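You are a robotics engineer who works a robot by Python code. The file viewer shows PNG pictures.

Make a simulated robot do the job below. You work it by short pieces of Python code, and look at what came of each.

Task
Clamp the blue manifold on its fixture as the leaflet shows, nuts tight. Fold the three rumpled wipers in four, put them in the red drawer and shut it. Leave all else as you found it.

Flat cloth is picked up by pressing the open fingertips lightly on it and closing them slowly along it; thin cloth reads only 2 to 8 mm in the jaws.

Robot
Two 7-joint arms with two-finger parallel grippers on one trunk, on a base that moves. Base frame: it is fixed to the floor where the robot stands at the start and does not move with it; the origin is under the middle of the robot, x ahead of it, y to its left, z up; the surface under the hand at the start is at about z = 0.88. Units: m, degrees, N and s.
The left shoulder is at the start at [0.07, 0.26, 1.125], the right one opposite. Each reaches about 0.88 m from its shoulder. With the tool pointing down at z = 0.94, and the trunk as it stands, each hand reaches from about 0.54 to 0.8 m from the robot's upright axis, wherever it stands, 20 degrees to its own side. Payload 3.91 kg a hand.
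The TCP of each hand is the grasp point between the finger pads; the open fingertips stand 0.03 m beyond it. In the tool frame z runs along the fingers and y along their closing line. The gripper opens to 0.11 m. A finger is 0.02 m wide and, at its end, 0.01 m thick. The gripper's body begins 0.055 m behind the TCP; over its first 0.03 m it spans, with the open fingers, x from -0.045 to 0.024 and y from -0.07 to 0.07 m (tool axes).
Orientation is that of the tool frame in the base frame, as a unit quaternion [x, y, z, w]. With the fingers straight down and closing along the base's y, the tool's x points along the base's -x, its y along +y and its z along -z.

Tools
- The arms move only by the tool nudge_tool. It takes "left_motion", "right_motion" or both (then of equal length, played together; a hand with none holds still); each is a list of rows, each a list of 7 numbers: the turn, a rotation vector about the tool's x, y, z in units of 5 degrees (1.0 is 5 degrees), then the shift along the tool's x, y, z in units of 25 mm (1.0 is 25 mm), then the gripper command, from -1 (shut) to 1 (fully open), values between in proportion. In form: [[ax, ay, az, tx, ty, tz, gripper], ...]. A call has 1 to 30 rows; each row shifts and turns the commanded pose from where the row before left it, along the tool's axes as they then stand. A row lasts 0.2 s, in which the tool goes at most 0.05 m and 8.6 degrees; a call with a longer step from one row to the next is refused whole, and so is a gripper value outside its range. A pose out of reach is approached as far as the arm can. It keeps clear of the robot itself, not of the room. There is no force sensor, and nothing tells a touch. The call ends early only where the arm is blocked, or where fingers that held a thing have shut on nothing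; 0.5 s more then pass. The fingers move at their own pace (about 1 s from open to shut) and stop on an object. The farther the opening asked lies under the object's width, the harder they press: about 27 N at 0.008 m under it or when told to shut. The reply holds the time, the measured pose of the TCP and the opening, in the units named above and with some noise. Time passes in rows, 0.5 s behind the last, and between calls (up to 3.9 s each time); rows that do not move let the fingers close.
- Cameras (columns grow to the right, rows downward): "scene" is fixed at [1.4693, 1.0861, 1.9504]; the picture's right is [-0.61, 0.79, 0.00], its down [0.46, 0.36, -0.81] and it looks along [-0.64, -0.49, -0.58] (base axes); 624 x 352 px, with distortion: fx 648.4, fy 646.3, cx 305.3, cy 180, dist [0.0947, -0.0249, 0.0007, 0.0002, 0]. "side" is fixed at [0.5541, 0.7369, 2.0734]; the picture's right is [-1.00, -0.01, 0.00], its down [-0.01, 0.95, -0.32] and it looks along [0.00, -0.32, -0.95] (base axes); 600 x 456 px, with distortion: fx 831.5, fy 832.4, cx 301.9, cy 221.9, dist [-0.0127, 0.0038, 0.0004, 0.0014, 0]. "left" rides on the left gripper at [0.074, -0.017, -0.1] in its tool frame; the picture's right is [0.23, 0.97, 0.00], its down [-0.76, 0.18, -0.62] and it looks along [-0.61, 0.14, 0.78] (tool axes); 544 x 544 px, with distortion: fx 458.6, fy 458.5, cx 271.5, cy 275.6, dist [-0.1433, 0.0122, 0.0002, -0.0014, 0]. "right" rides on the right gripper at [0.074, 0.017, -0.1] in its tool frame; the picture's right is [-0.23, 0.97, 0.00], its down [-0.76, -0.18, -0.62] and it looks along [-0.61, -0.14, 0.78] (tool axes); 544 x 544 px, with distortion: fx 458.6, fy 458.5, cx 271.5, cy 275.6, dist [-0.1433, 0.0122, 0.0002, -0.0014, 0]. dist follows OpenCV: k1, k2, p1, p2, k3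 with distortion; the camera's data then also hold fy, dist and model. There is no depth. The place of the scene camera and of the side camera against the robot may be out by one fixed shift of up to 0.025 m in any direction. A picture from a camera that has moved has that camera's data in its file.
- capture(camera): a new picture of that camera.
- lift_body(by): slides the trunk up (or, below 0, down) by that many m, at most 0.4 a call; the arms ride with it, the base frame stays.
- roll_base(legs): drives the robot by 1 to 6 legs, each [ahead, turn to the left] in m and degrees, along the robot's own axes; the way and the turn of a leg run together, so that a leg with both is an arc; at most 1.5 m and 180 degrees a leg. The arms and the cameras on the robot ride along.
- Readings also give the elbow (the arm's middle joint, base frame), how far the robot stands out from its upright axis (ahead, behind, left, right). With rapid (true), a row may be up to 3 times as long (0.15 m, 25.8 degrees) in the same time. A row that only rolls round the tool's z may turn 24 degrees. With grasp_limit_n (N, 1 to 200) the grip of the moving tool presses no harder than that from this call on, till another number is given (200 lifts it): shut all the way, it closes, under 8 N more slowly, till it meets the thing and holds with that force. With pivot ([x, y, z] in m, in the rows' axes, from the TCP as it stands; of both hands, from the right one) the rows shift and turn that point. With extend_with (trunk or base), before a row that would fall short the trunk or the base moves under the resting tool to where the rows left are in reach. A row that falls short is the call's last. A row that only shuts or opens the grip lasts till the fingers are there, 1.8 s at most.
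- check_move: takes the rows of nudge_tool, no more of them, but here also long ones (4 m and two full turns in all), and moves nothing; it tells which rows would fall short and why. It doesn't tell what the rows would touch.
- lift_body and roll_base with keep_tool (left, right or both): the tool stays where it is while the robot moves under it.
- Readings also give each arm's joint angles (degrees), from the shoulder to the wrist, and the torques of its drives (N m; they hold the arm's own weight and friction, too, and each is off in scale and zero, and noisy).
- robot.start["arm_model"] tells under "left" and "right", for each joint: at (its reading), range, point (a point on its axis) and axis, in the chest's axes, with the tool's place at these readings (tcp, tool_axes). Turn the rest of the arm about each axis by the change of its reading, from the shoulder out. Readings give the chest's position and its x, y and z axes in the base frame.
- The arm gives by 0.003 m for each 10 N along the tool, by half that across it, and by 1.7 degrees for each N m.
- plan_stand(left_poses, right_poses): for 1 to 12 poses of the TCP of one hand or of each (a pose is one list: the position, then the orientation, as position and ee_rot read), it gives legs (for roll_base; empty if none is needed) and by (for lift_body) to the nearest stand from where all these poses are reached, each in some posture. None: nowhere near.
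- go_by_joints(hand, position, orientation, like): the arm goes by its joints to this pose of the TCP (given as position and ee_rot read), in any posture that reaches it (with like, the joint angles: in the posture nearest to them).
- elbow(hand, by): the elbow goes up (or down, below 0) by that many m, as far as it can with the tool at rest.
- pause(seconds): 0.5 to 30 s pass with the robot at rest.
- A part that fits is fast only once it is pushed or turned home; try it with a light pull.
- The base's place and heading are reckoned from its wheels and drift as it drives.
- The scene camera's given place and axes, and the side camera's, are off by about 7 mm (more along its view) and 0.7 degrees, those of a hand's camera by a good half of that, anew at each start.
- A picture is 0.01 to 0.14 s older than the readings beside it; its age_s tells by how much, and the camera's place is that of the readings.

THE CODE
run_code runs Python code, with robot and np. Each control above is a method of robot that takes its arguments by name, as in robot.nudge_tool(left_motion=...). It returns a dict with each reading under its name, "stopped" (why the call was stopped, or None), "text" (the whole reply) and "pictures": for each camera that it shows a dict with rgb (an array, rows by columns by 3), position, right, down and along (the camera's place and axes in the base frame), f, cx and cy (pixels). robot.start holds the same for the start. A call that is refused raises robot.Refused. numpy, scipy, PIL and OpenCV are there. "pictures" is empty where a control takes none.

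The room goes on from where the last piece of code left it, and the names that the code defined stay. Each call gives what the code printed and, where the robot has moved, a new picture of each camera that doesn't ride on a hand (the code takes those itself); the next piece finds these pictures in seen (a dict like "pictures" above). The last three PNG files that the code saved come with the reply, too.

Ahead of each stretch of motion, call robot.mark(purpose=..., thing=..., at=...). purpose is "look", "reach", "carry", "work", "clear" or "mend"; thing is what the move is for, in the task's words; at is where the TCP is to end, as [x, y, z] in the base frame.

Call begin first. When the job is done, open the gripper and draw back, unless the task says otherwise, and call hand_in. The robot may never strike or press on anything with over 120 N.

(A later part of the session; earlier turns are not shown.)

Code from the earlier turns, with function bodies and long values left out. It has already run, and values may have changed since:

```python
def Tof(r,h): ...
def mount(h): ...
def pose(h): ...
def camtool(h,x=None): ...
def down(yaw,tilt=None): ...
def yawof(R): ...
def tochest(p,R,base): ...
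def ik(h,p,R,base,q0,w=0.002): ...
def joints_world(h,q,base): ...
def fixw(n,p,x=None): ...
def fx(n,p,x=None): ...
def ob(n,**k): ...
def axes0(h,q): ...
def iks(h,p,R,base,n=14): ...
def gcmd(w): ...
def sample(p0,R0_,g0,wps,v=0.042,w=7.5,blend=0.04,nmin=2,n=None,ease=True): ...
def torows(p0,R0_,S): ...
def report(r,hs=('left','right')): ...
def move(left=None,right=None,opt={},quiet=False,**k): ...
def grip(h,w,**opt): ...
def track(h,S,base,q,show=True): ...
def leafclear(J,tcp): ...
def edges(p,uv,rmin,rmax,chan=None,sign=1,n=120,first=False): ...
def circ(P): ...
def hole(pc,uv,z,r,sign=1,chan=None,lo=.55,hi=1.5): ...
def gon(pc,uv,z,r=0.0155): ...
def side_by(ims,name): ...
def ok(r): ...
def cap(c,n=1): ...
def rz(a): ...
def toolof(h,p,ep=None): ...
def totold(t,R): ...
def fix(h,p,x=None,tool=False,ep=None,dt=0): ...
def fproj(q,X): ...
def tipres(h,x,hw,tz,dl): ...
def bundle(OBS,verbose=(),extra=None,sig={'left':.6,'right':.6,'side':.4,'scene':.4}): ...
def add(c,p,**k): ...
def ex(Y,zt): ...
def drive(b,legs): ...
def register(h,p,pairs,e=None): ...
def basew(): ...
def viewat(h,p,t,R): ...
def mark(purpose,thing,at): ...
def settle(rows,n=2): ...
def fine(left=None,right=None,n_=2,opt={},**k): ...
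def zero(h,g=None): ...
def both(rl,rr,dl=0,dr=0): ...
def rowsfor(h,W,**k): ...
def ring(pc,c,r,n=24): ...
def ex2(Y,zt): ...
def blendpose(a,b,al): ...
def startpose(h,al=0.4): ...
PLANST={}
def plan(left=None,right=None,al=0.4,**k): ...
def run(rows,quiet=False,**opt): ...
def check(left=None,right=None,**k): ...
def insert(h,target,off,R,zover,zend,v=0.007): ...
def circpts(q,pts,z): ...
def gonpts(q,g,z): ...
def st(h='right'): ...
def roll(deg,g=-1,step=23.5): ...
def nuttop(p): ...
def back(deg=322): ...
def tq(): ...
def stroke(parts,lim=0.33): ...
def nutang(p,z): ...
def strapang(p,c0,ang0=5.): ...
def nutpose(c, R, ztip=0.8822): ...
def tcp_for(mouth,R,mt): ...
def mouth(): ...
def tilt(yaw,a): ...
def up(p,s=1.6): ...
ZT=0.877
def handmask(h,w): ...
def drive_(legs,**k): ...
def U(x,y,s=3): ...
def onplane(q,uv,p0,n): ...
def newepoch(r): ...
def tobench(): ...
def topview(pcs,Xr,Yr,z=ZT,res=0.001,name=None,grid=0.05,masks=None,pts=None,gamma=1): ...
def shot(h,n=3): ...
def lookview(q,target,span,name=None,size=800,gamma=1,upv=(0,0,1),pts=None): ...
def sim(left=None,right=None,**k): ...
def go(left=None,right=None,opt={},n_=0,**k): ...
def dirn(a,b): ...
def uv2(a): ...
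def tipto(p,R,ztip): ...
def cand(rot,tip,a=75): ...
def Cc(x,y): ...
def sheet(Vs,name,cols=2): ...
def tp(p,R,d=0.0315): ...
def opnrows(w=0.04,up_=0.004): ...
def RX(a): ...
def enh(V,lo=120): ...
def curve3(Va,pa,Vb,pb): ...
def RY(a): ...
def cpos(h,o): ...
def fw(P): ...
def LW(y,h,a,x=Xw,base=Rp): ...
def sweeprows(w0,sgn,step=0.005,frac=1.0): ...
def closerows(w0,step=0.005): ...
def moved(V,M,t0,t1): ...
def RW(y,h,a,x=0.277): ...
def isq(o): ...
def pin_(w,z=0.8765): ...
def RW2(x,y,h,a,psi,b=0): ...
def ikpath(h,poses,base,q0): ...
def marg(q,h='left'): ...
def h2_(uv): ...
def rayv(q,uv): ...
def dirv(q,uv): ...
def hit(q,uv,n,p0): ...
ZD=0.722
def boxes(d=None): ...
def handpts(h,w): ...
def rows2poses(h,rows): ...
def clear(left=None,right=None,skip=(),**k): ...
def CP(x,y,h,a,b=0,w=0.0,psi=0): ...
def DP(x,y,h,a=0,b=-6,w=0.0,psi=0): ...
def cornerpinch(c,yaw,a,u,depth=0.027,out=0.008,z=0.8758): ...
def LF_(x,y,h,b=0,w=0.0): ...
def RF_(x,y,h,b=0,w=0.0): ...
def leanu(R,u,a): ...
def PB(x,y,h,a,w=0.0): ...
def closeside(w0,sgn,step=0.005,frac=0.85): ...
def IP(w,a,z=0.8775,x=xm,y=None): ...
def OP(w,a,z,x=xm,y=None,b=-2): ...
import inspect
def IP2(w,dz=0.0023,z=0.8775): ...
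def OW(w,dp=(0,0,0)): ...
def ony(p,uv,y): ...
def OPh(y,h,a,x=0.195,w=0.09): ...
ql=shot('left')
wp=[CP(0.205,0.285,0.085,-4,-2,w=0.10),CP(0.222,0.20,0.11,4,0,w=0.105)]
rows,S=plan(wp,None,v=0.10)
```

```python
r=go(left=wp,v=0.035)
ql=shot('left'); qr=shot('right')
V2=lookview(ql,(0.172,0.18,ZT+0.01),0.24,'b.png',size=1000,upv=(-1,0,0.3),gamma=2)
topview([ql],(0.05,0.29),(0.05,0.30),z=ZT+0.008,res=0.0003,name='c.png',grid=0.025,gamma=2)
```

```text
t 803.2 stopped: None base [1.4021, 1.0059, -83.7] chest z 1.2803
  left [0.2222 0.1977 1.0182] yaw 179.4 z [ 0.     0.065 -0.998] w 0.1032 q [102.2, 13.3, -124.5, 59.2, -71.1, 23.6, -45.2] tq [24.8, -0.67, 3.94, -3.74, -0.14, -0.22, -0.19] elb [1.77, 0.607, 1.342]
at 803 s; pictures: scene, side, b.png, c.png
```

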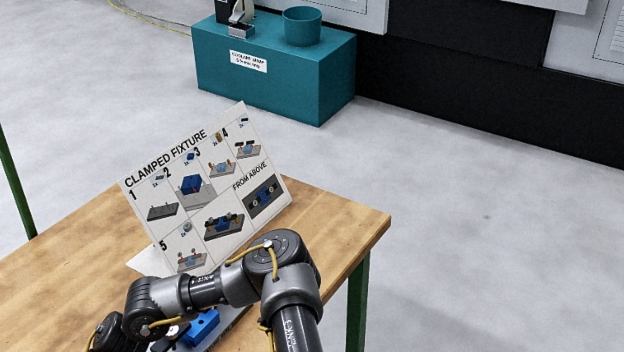

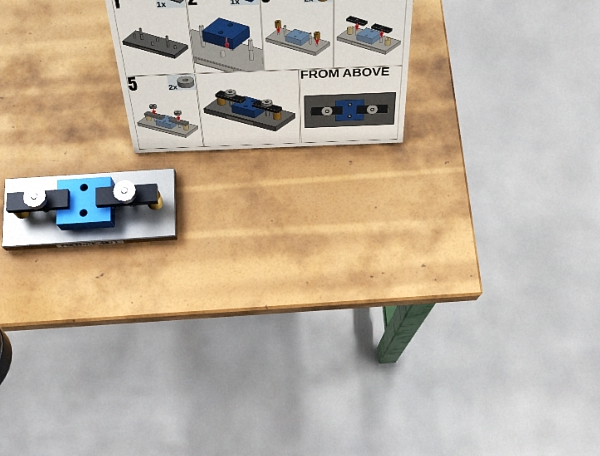

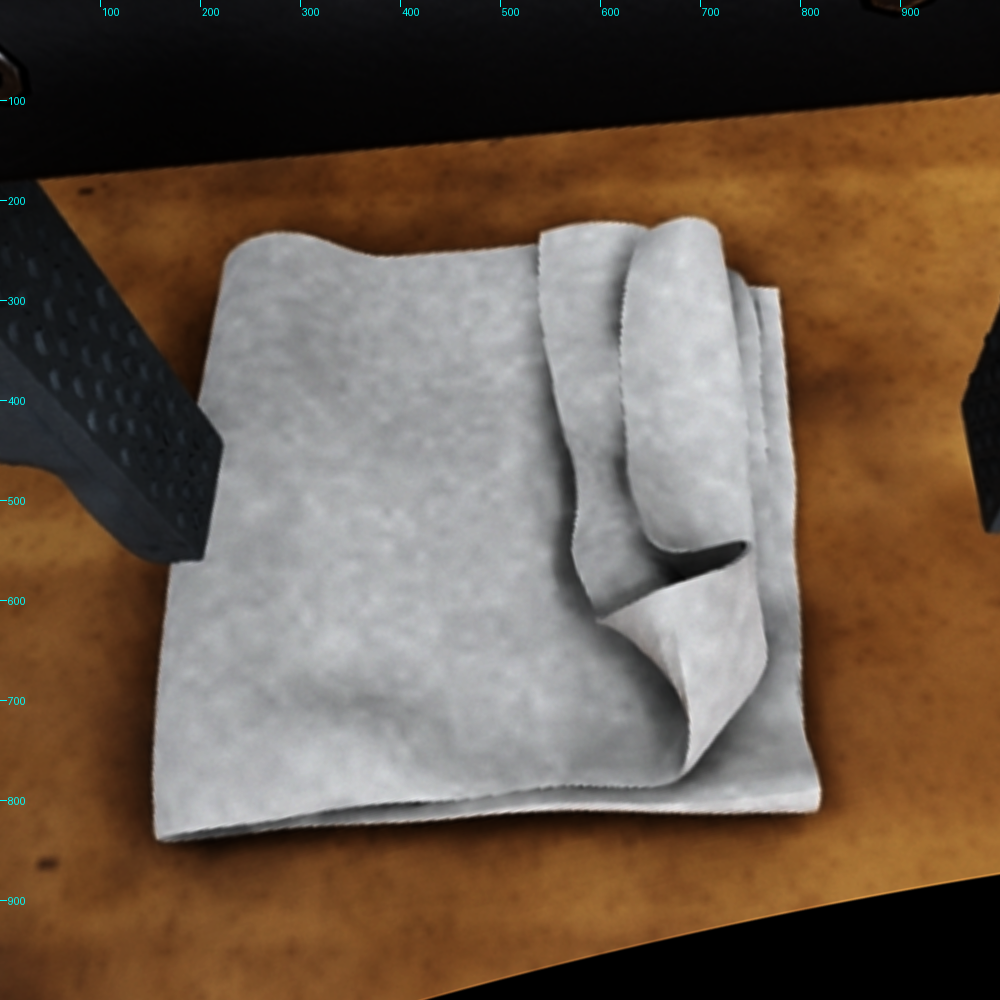

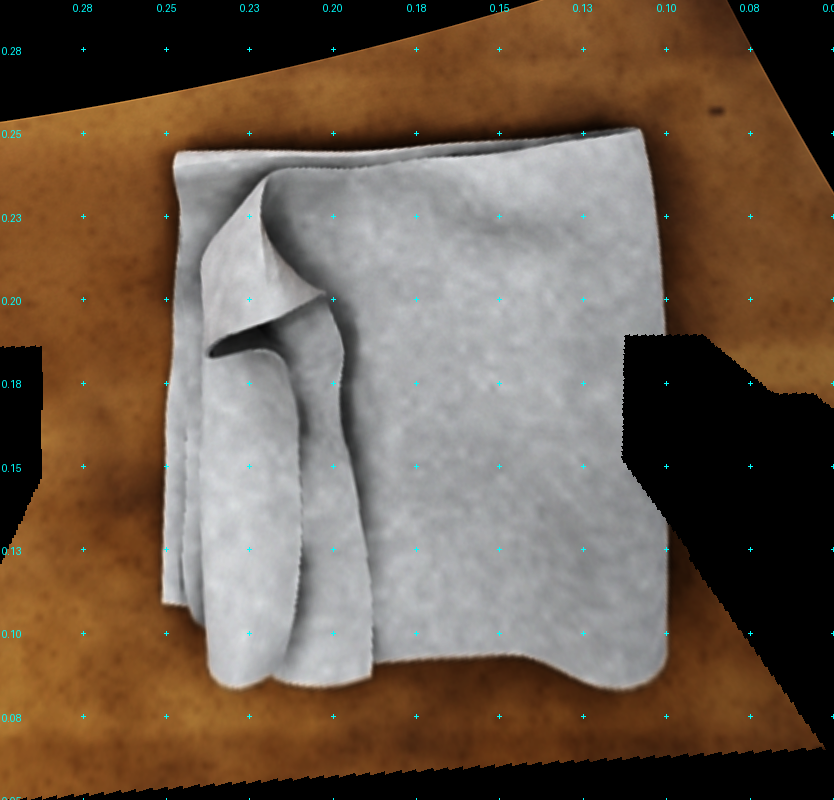

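```python
wl=[CP(0.185,0.125,0.055,6,-2,w=0.05),CP(0.171,0.115,0.030,6,-2,w=0.042)]
wr=[(np.array([-0.03,-0.27,1.0]),tilt(101,32),None)]
clear(wl,wr,v=0.03)
mark('reach','white wiper',wl[-1][0])
r=go(left=wl,right=wr,v=0.03)
ql=shot('left'); qr=shot('right')
V2=lookview(ql,(0.171,0.115,ZT+0.01),0.18,'a.png',size=800,upv=(-1,0,0.3),gamma=2)
V1=lookview(qr,(-0.125,0.02,ZD+0.01),0.30,'b.png',size=1000,gamma=0.8)
topview([qr],(-0.27,0.02),(-0.26,0.24),z=ZD+0.008,res=0.0005,name='c.png',grid=0.025,gamma=0.8)
```

```text
left 8 rows; wrist 0.559..0.585 {'bench': (0.027, 'finger', 7)} end [0.17  0.112 0.938]
right 8 rows; wrist 0.370..0.504 {} end [-0.03 -0.27  1.  ]
   every row is in reach
t 805.5 stopped: None base [1.4021, 1.0059, -83.8] chest z 1.2805
  left [0.1699 0.1115 0.9385] yaw 179.5 z [ 0.035  0.105 -0.994] w 0.0412 q [94.7, 9.4, -119.2, 72.6, -68.5, 8.3, -27.0] tq [23.61, -0.79, 4.72, -2.75, -0.26, -0.11, -0.17] elb [1.744, 0.595, 1.296]
  right [-0.0304 -0.2707  1.0002] yaw 101.0 z [-0.099  0.523 -0.847] w 0.1032 q [95.7, 55.8, -111.1, 126.1, -47.2, 10.0, 59.3] tq [14.92, -3.84, 7.0, 0.57, 1.05, 0.24, 0.08] elb [0.882, 0.64, 1.293]
at 806 s; pictures: scene, side, a.png, b.png, c.png
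```

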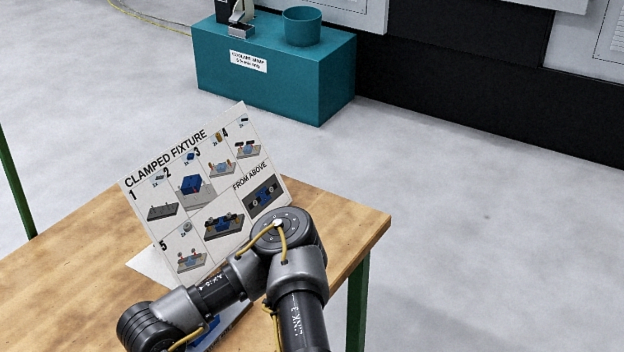

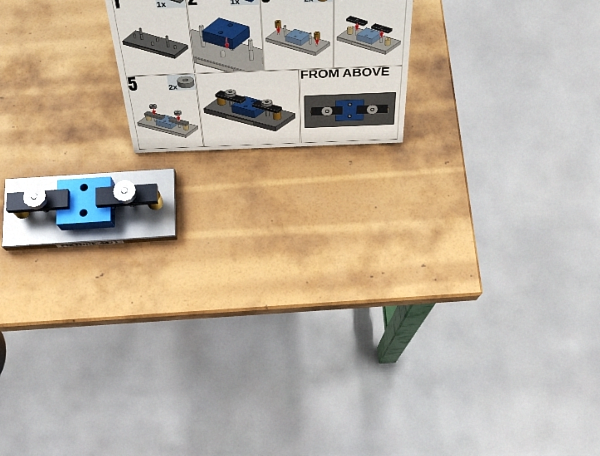

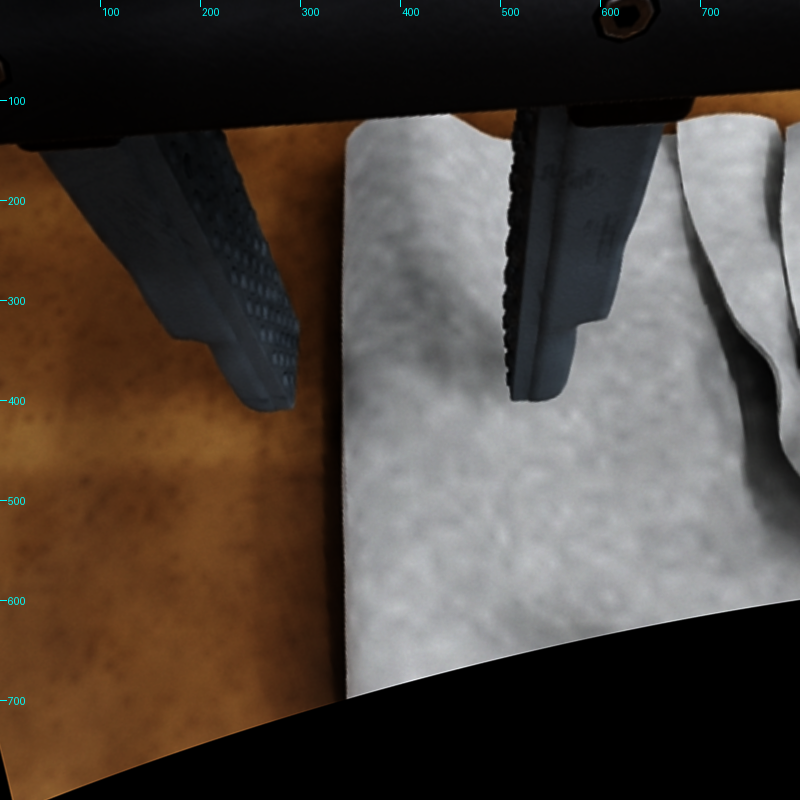

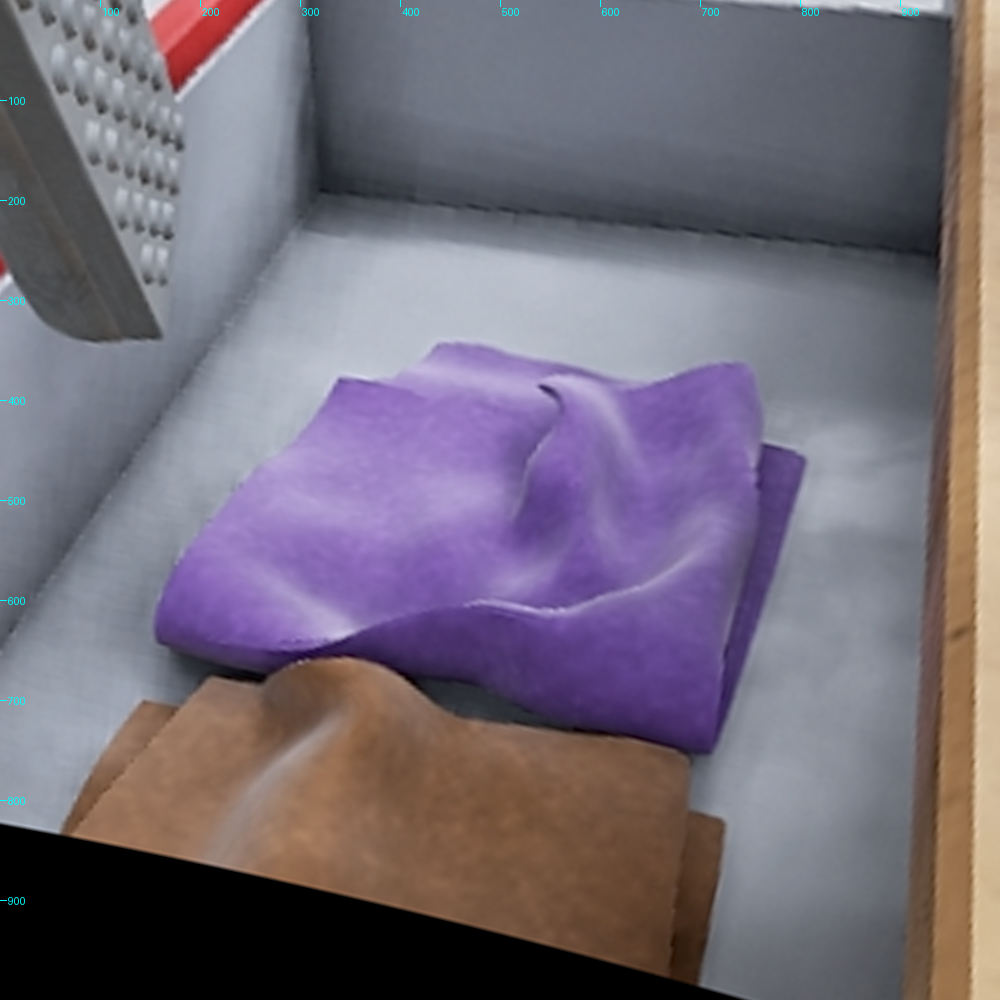

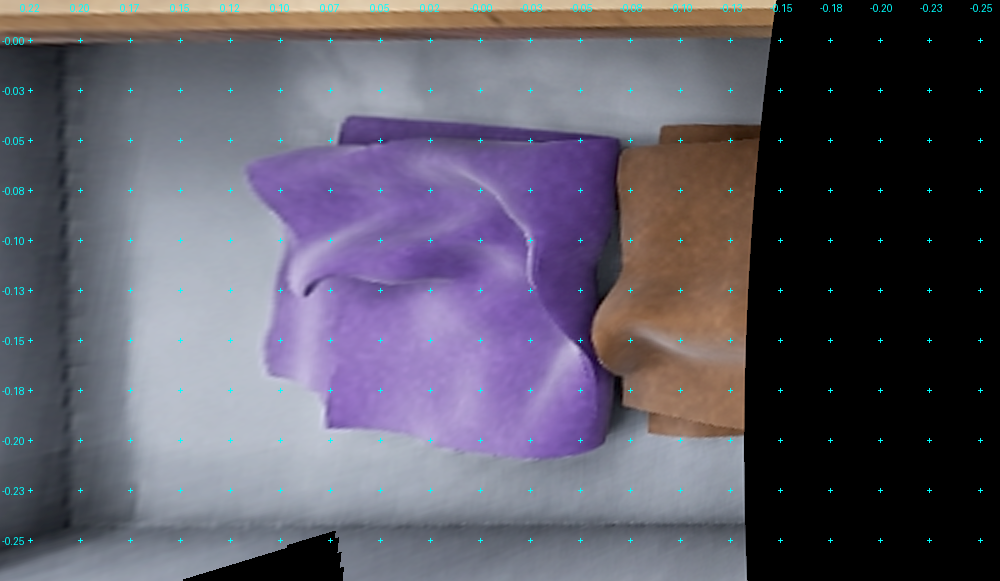

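```python
qr_far=qr
Vfar=lookview(qr,(-0.125,-0.02,ZD+0.015),0.22,'a.png',size=1100,gamma=0.7)
for psi in (0,):
    wr=[DP(-0.095,-0.14,0.17,10,-4,w=0.07,psi=-35),DP(-0.115,-0.035,0.105,4,-4,w=0.06,psi=psi)]
    clear(None,wr,v=0.035)
    clear(None,wr+[DP(-0.115,-0.04,0.006,6,-6,w=0.045,psi=psi),DP(-0.115,-0.085,0.02,30,-6,w=0.0,psi=psi)],v=0.035)
print(robot.start['arm_model']['right'])
```

```text
right 14 rows; wrist 0.329..0.418 {'bench': (0.052, 'finger', 5)} end [-0.117 -0.037  0.858]
   every row is in reach
right 19 rows; wrist 0.329..0.458 {'bench': (0.023, 'cam', 18), 'wallR': (0.046, 'body', 18), 'floor': (0.004, 'finger', 15)} end [-0.118 -0.101  0.769]
   every row is in reach
{'at': [136.17, -5.43, -82.66, 106.57, -75.16, 43.86, -148.88], 'range': [[-66.0, 170.0], [-23.0, 147.0], [-147.0, 147.0], [2.0, 144.0], [-84.0, 84.0], [-115.0, 115.0], [-172.0, 172.0]], 'point': [[0.0699, -0.1881, 0.0], [0.0699, -0.2604, 0.0], [0.1481, -0.2497, 0.0815], [0.3259, -0.1941, 0.2724], [0.2644, 0.0308, 0.2511], [0.3105, 0.0586, 0.1953], [0.3106, 0.0586, 0.1403]], 'axis': [[0.0, -1.0, -0.0003], [0.7214, 0.0002, -0.6925], [0.6894, 0.0944, 0.7182], [-0.7072, -0.1273, 0.6955], [0.616, 0.372, 0.6944], [-0.5166, 0.8562, -0.0005], [0.0021, 0.0007, -1.0]], 'slides': [False, False, False, False, False, False, False], 'tcp': [0.3109, 0.0587, 0.0053], 'tool_axes': [[-1.0, 0.0003, -0.0021], [0.0003, 1.0, 0.0007], [0.0021, 0.0007, -1.0]]}
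at 806 s; pictures: scene, side, a.png
```

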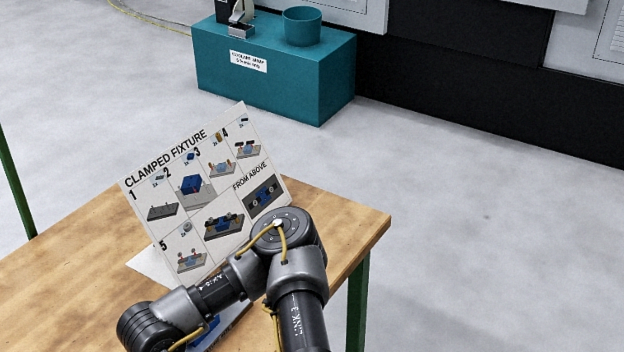

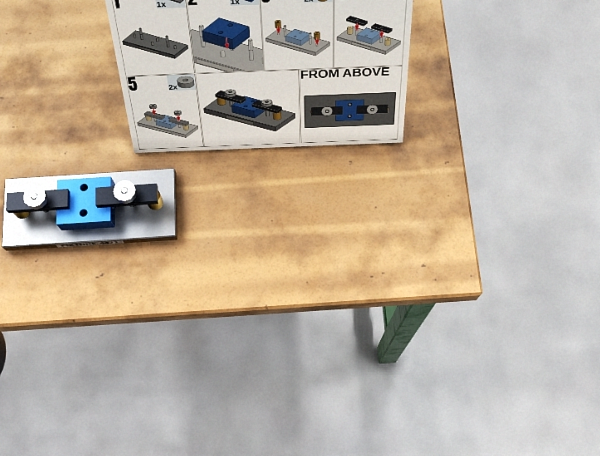

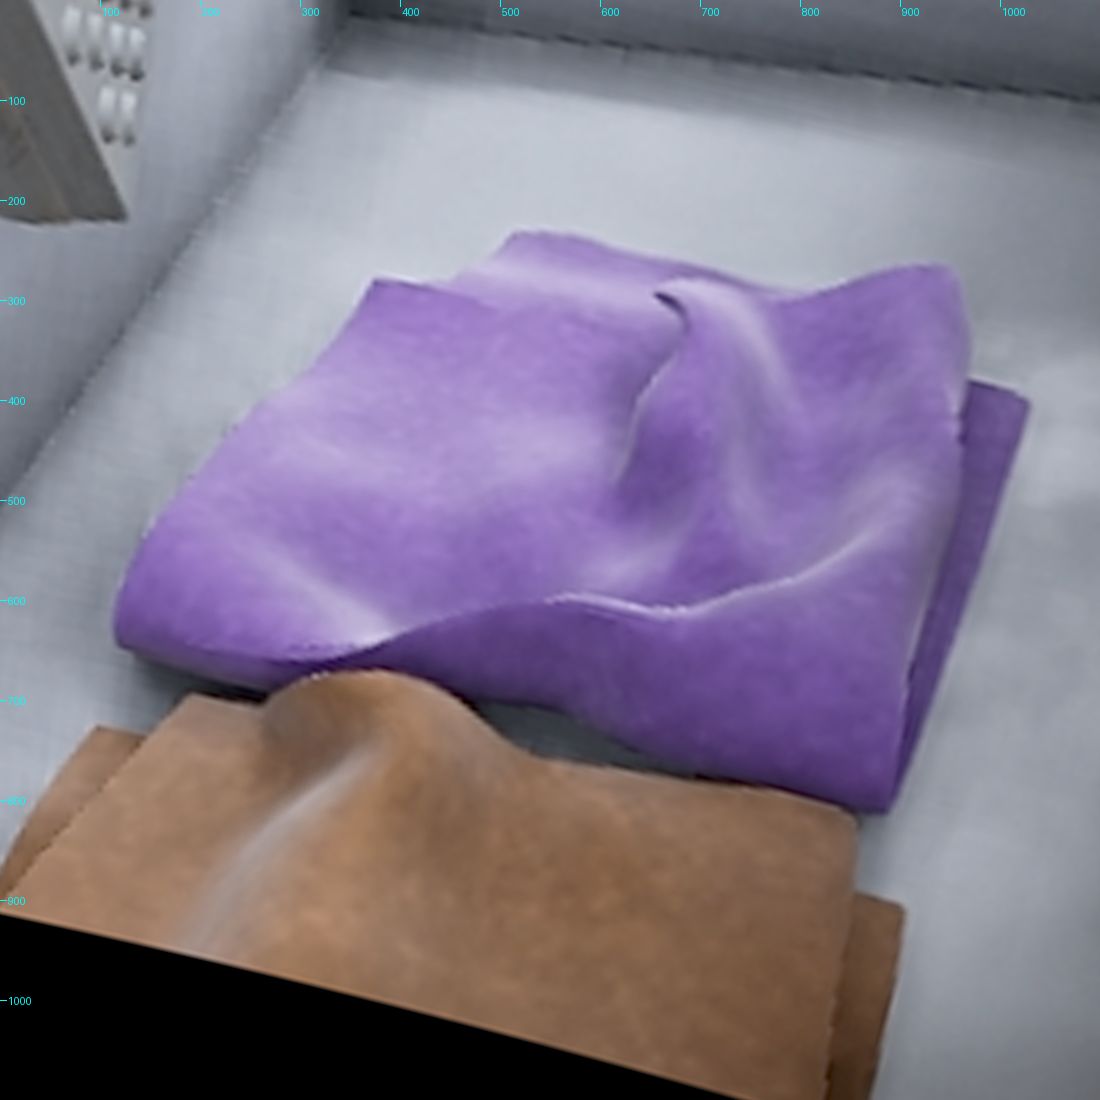

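```python
wr=[DP(-0.10,-0.13,0.175,10,-4,w=0.075,psi=-35),DP(-0.115,-0.03,0.11,2,-4,w=0.07)]
mark('mend','purple wiper',wr[-1][0])
r=go(right=wr,v=0.035)
qr=shot('right'); qr_top=qr
Vtop=lookview(qr,(-0.125,0.0,ZD+0.015),0.25,'a.png',size=1100,gamma=0.75,upv=(-1,0,0.3))
topview([qr],(-0.25,-0.01),(-0.15,0.15),z=ZD+0.008,res=0.0003,name='c.png',grid=0.025,gamma=0.8)
print(qr['position'])
```

```text
t 808.9 stopped: None base [1.4021, 1.0059, -83.8] chest z 1.2807
  right [-0.1166 -0.0312  0.8624] yaw 179.5 z [ 0.07   0.036 -0.997] w 0.0693 q [84.8, -12.8, -120.7, 112.6, -64.7, -20.1, 34.4] tq [16.38, -2.48, 6.26, 2.02, 0.14, -0.28, 0.17] elb [1.299, 0.563, 1.232]
[-0.0522 -0.0548  0.9583]
at 809 s; pictures: scene, side, a.png, c.png
```

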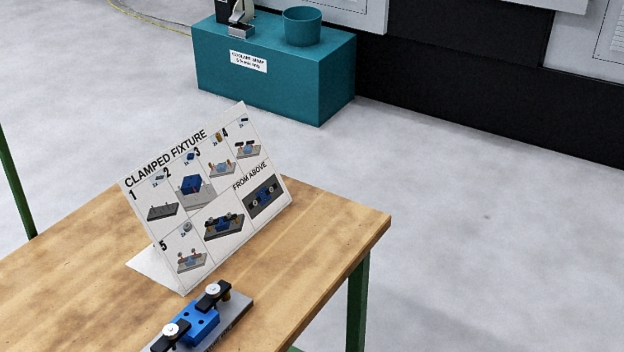

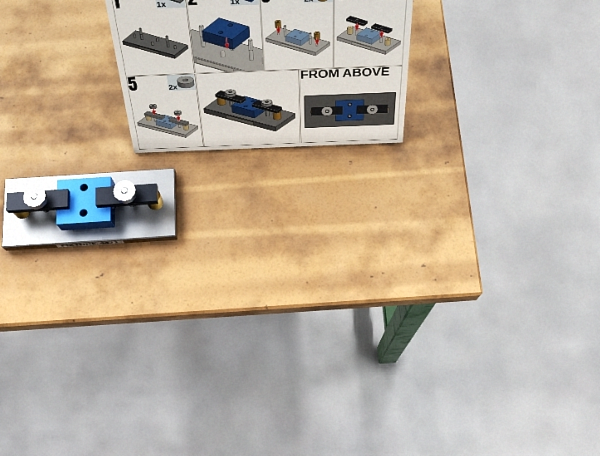

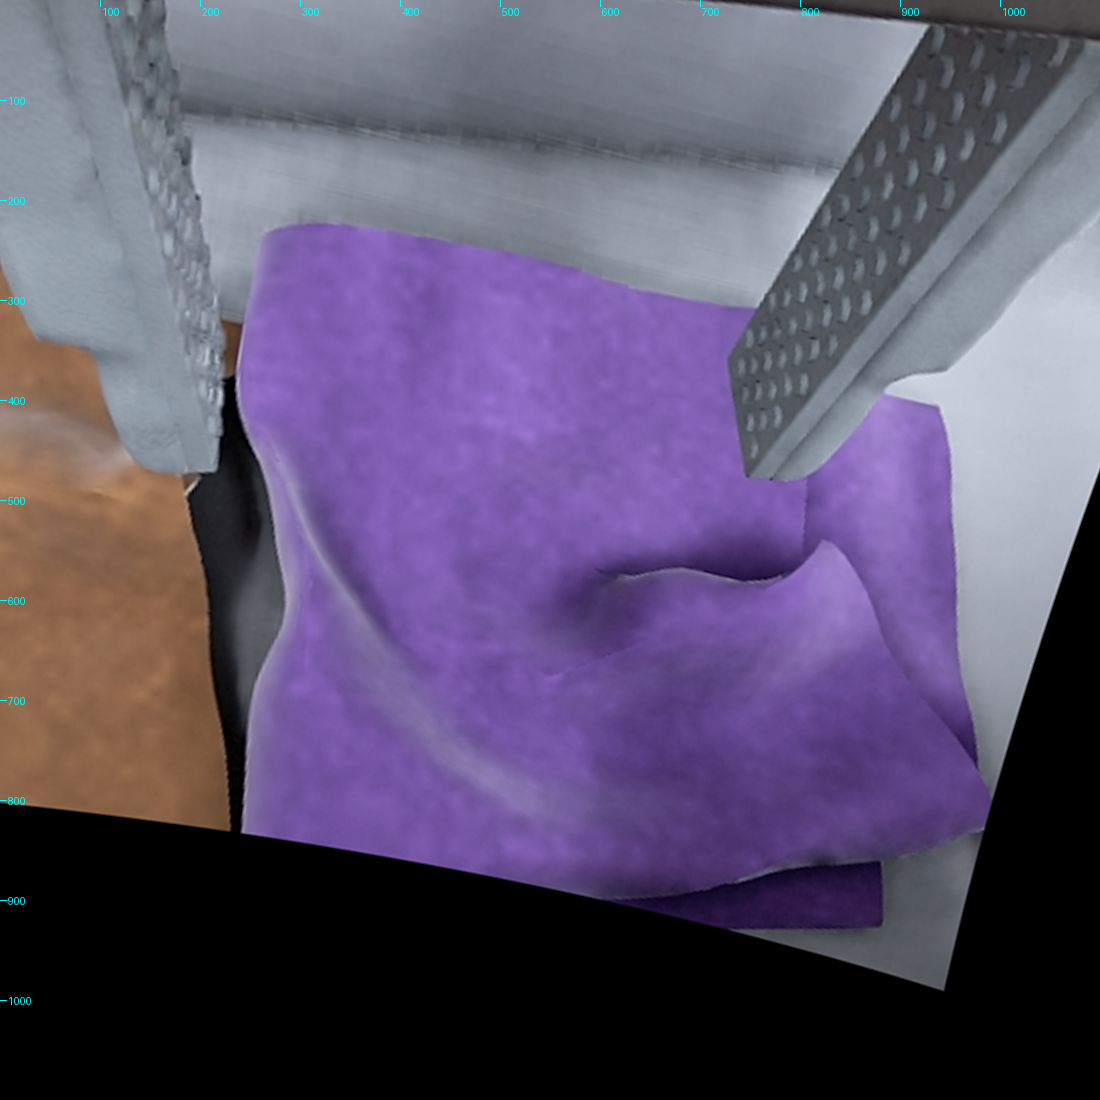

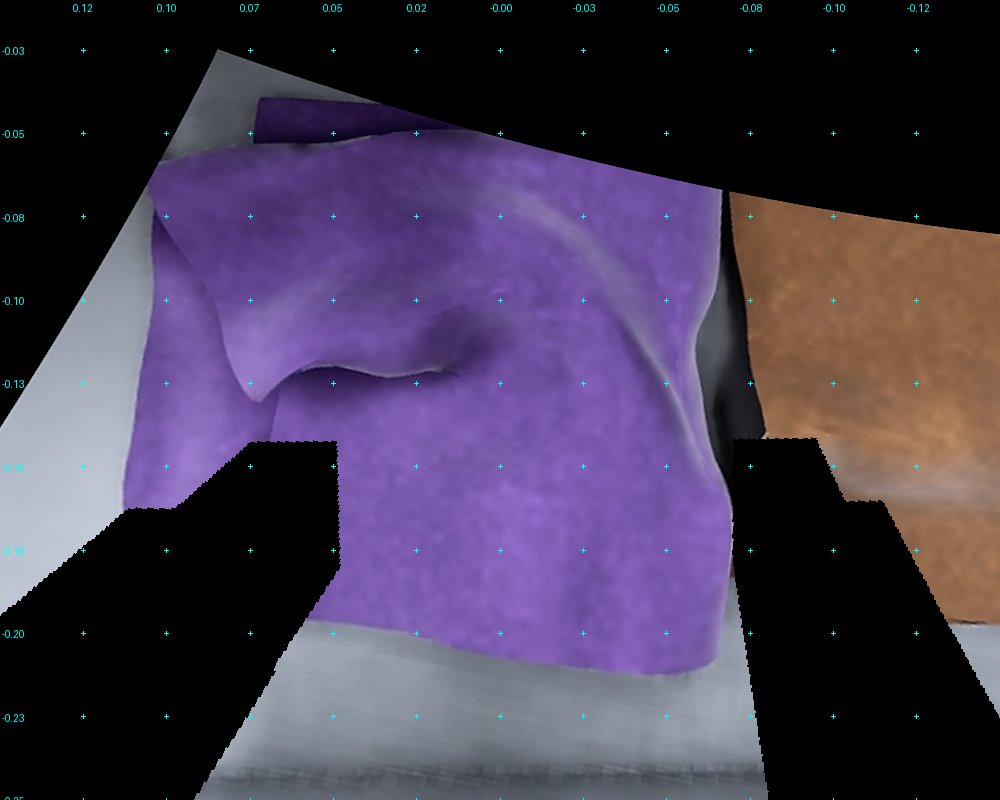

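```python
def FT(x,y,h,a=10,b=-4,w=0.04,psi=0):
    """centre of the -Y finger's tip at (x,y), h above the drawer floor"""
    R=RY(b)@RX(a)@down(179.5+psi); c=np.array([x,y,ZD+h])-R[:,1]*(w/2+0.004)
    return (tp(c,R),R,w)
wr=[FT(-0.14,0.075,0.065),FT(-0.147,0.101,0.022),FT(-0.147,0.101,0.0005)]
clear(None,wr+[FT(-0.172,0.083,0.0005,psi=8)],v=0.025,blend=0.02)
mark('mend','purple wiper',wr[-1][0])
r=go(right=wr,v=0.025,blend=0.02)
st('right')
qr=shot('right')
V=lookview(qr,(-0.147,0.09,ZD+0.005),0.2,'a.png',size=900,gamma=0.75,upv=(-1,0,0.3))
```

```text
right 11 rows; wrist 0.431..0.552 {'bench': (0.052, 'cam', 7), 'front': (0.007, 'body', 10), 'wallL': (0.043, 'body', 8), 'floor': (0.0, 'finger', 8), 'handle': (0.052, 'body', 10)} end [-0.178  0.101  0.757]
   right hand would fall short: row 8 (row 8: the arm would meet the robot's body; short by 0.018 m and 0.0 degrees; the last pose is in reach with the trunk moved by -0.45 m; with extend_with the robot looks for a place from which the rows are in reach)
NOT MOVED: right hand would fall short: row 8 (row 8: the arm would meet the robot's body; short by 0.016 m and 0.0 degrees; the last pose is in reach with the trunk moved by -0.55 m; with extend_with the robot looks for a place from which the rows are in reach)
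  meas z 0.8624 cmd z 0.8634  xy err [ 0.0006 -0.0001]  yaw lag 0.0
at 809 s; pictures: scene, side, a.png
```

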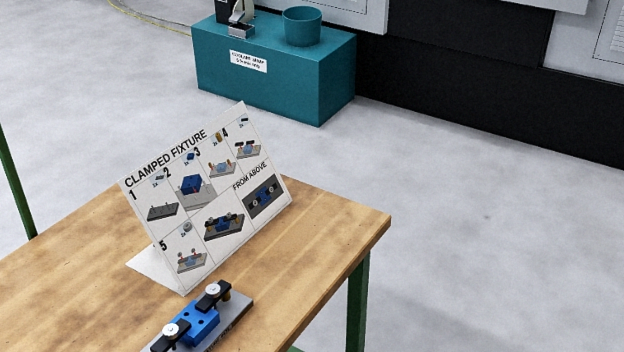

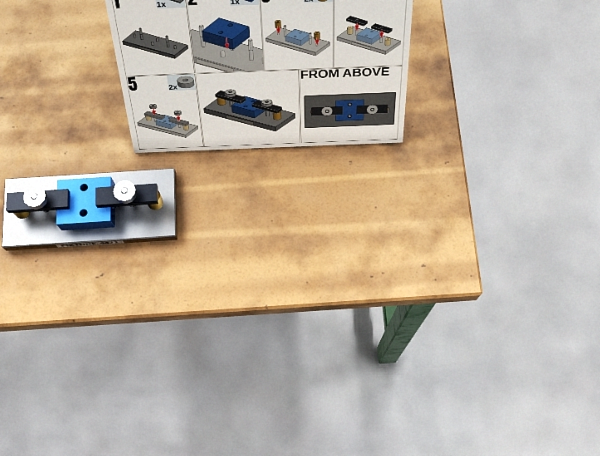

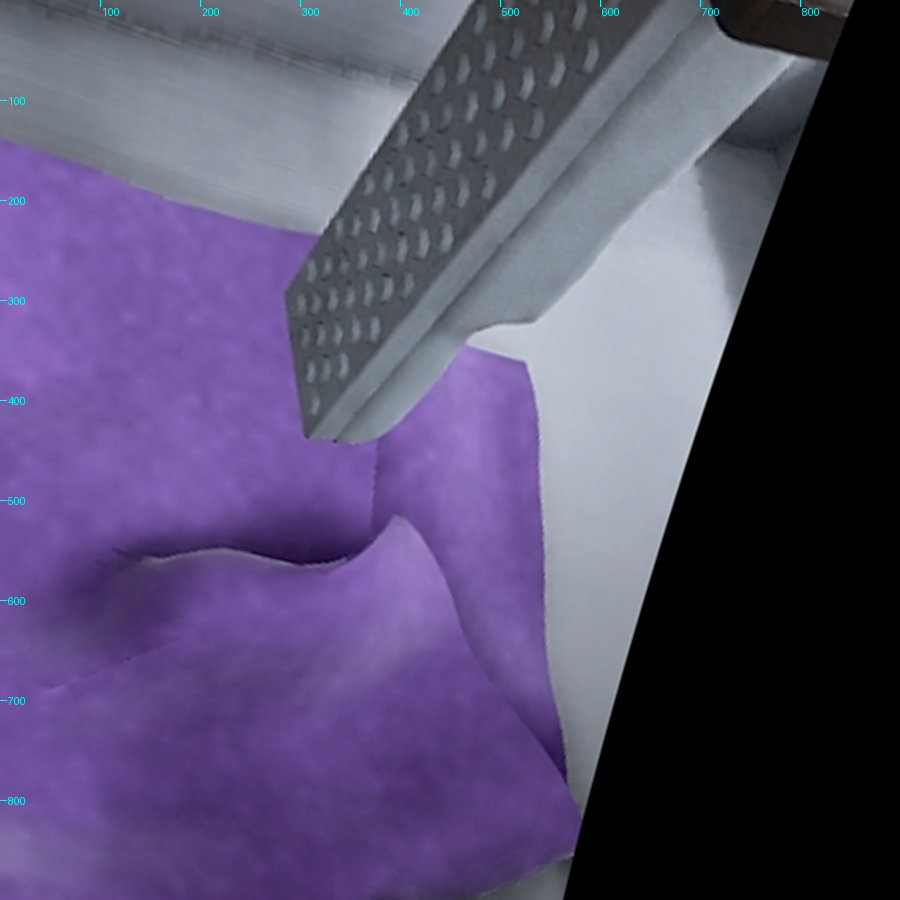

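```python
for a,b in [(22,0),(30,0),(22,6),(30,6),(15,8)]:
    print(a,b)
    k=dict(a=a,b=b,w=0.03)
    wr=[FT(-0.14,0.075,0.065,**k),FT(-0.147,0.101,0.022,**k),FT(-0.147,0.101,0.002,**k)]
    clear(None,wr+[FT(-0.172,0.083,0.002,**k)],v=0.025,blend=0.02)
```

```text
22 0
right 11 rows; wrist 0.428..0.528 {'bench': (0.041, 'cam', 6), 'front': (0.026, 'body', 10), 'floor': (0.0, 'finger', 9), 'handle': (0.046, 'body', 10)} end [-0.172  0.089  0.76 ]
   every row is in reach
30 0
right 11 rows; wrist 0.427..0.517 {'bench': (0.04, 'cam', 6), 'front': (0.026, 'body', 10), 'floor': (0.0, 'finger', 9), 'handle': (0.043, 'body', 10)} end [-0.172  0.084  0.761]
   every row is in reach
22 6
right 11 rows; wrist 0.429..0.538 {'bench': (0.027, 'cam', 6), 'front': (0.032, 'body', 10), 'floor': (0.0, 'finger', 8), 'handle': (0.054, 'body', 10)} end [-0.168  0.089  0.76 ]
   every row is in reach
30 6
right 11 rows; wrist 0.428..0.527 {'bench': (0.026, 'cam', 5), 'front': (0.031, 'body', 10), 'floor': (0.0, 'finger', 8), 'handle': (0.049, 'body', 10)} end [-0.168  0.084  0.761]
   every row is in reach
15 8
right 11 rows; wrist 0.431..0.556 {'bench': (0.023, 'cam', 6), 'front': (0.036, 'body', 10), 'wallL': (0.057, 'body', 8), 'floor': (0.0, 'finger', 9)} end [-0.167  0.093  0.759]
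   every row is in reach
at 809 s; pictures: scene, side
```

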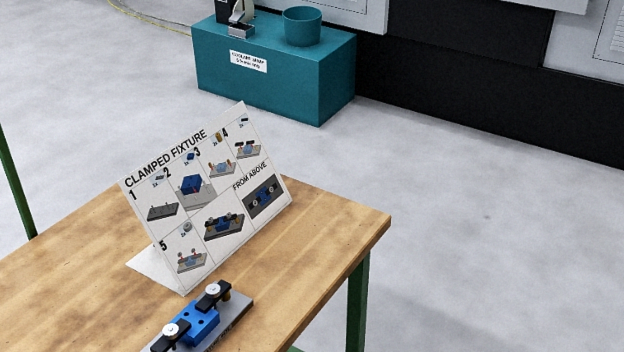

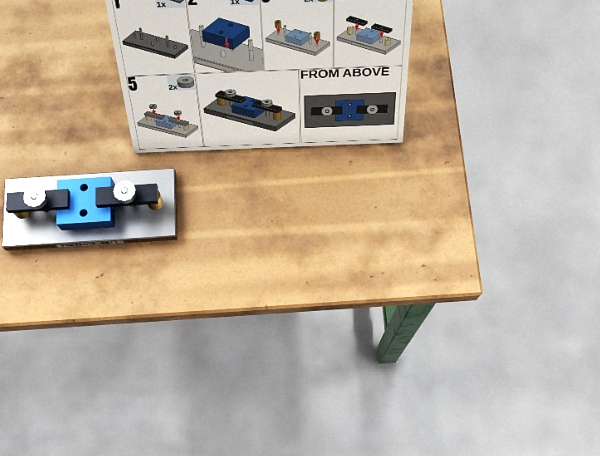

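```python
k=dict(a=22,b=0,w=0.03)
wr=[FT(-0.14,0.075,0.065,**k),FT(-0.149,0.103,0.022,**k),FT(-0.149,0.103,0.002,**k)]
mark('mend','purple wiper',wr[-1][0])
r=go(right=wr,v=0.025,blend=0.02,n_=1)
st('right')
qr=shot('right')
V=lookview(qr,(-0.147,0.08,ZD+0.005),0.17,'a.png',size=900,gamma=0.75,upv=(-1,0,0.3))
```

```text
t 811.3 stopped: None base [1.4021, 1.0059, -83.8] chest z 1.2811
  right [-0.1493  0.1092  0.7653] yaw 179.4 z [ 0.006  0.371 -0.928] w 0.029 q [61.1, -14.0, -117.8, 87.0, -43.7, -30.0, 2.0] tq [10.66, -6.37, 2.22, 1.91, -0.31, 0.14, 0.18] elb [1.302, 0.615, 1.094]
  meas z 0.7653 cmd z 0.7603  xy err [-0.0004  0.0004]  yaw lag 0.0
at 811 s; pictures: scene, side, a.png
```

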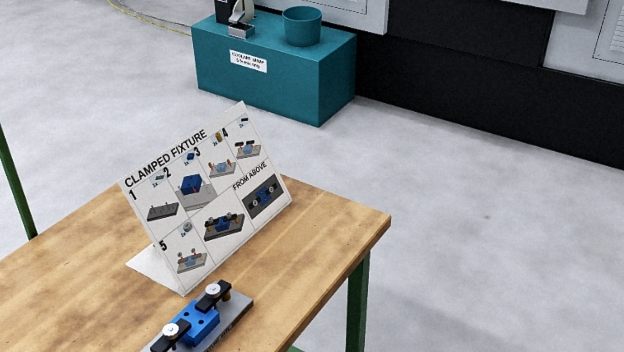

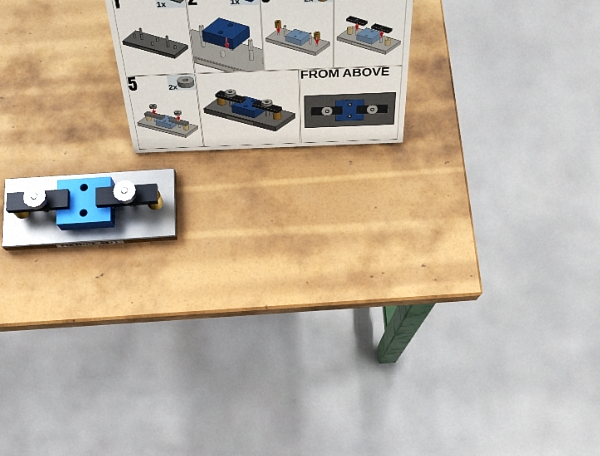

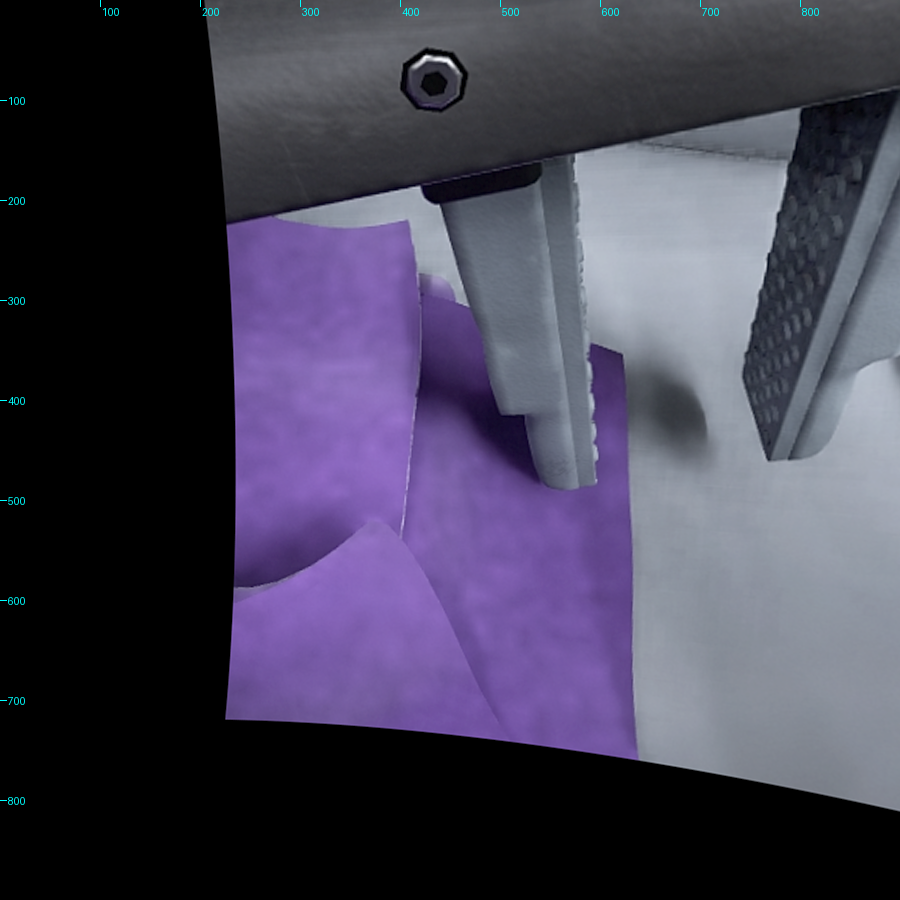

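```python
wr=[FT(-0.149,0.103,0.0056,**k),FT(-0.173,0.083,0.0056,psi=5,**k)]
clear(None,wr,v=0.007,blend=0.001,al=0)
mark('mend','purple wiper',wr[-1][0])
r=go(right=wr,v=0.007,blend=0.001,al=0)
st('right')
qr=shot('right')
V=lookview(qr,(-0.16,0.07,ZD+0.005),0.19,'a.png',size=900,gamma=0.75,upv=(-1,0,0.3))
```

```text
right 7 rows; wrist 0.509..0.532 {'bench': (0.045, 'cam', 0), 'front': (0.019, 'body', 6), 'floor': (0.003, 'finger', 0), 'handle': (0.05, 'body', 6)} end [-0.174  0.089  0.764]
   every row is in reach
t 813.1 stopped: None base [1.4021, 1.0059, -83.8] chest z 1.2791
  right [-0.1745  0.0901  0.7657] yaw -176.1 z [ 0.004  0.372 -0.928] w 0.0296 q [59.1, -11.5, -116.8, 93.4, -46.1, -35.6, -0.9] tq [12.42, -7.11, 4.0, 3.15, 0.05, 0.03, 0.16] elb [1.286, 0.616, 1.079]
  meas z 0.7657 cmd z 0.7639  xy err [0.     0.0013]  yaw lag -0.2
at 813 s; pictures: scene, side, a.png
```

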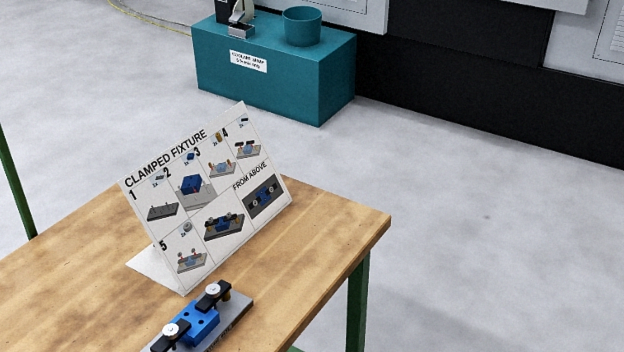

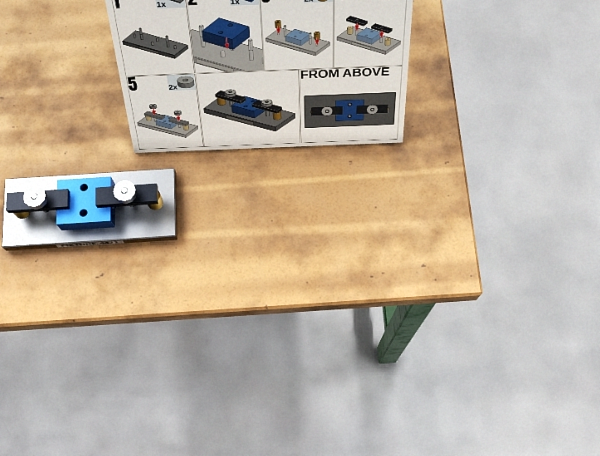

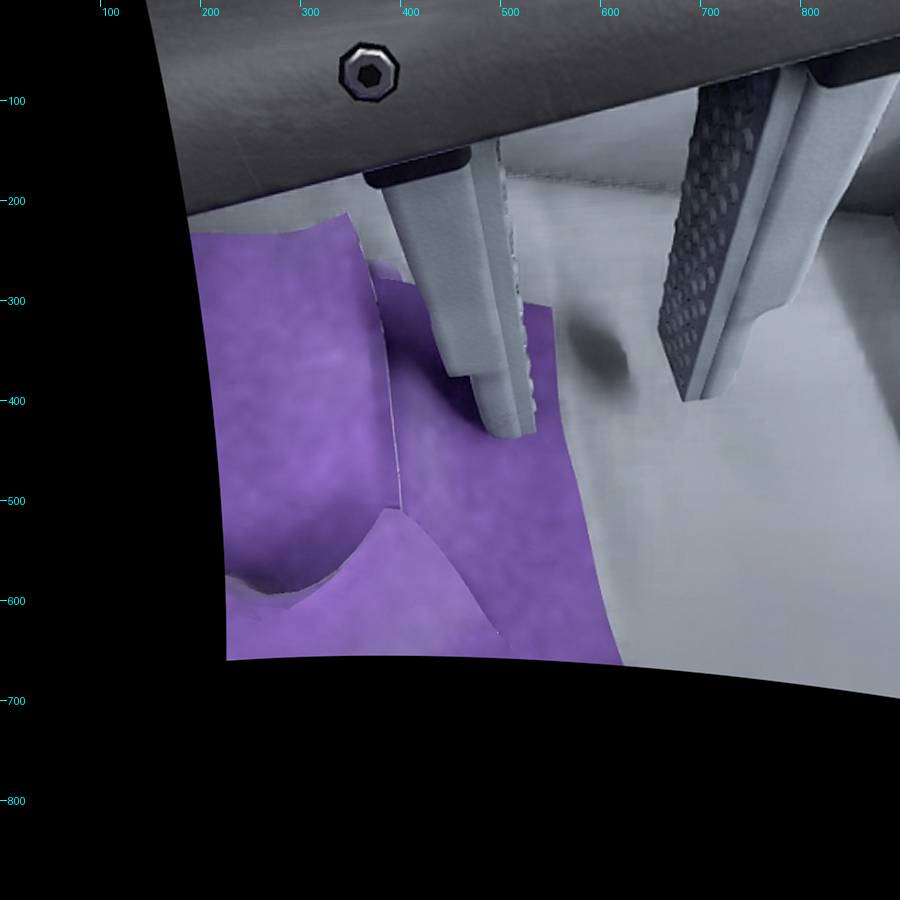

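```python
wr=[FT(-0.168,0.083,0.04,**k),DP(-0.105,0.02,0.125,8,-4,w=0.10)]
clear(None,wr,v=0.03,al=0)
mark('mend','purple wiper',wr[-1][0])
r=go(right=wr,v=0.03,al=0)
qr=shot('right'); qr_top=qr
Vtop=lookview(qr,(-0.135,0.01,ZD+0.015),0.25,'a.png',size=1100,gamma=0.75,upv=(-1,0,0.3))
topview([qr],(-0.25,-0.01),(-0.15,0.15),z=ZD+0.008,res=0.0003,name='c.png',grid=0.025,gamma=0.8)
print(qr['position'])
```

```text
right 7 rows; wrist 0.440..0.500 {'front': (0.025, 'body', 0), 'floor': (0.018, 'finger', 0), 'handle': (0.058, 'body', 0)} end [-0.107  0.016  0.878]
   every row is in reach
t 814.9 stopped: None base [1.4021, 1.0059, -83.8] chest z 1.2805
  right [-0.1075  0.0153  0.8783] yaw 179.5 z [ 0.071  0.14  -0.988] w 0.1003 q [79.4, -10.8, -110.2, 108.3, -70.4, -22.8, 28.0] tq [16.89, -4.37, 7.08, 1.53, 0.12, -0.15, 0.11] elb [1.289, 0.564, 1.203]
[-0.0431 -0.0176  0.9713]
at 815 s; pictures: scene, side, a.png, c.png
```

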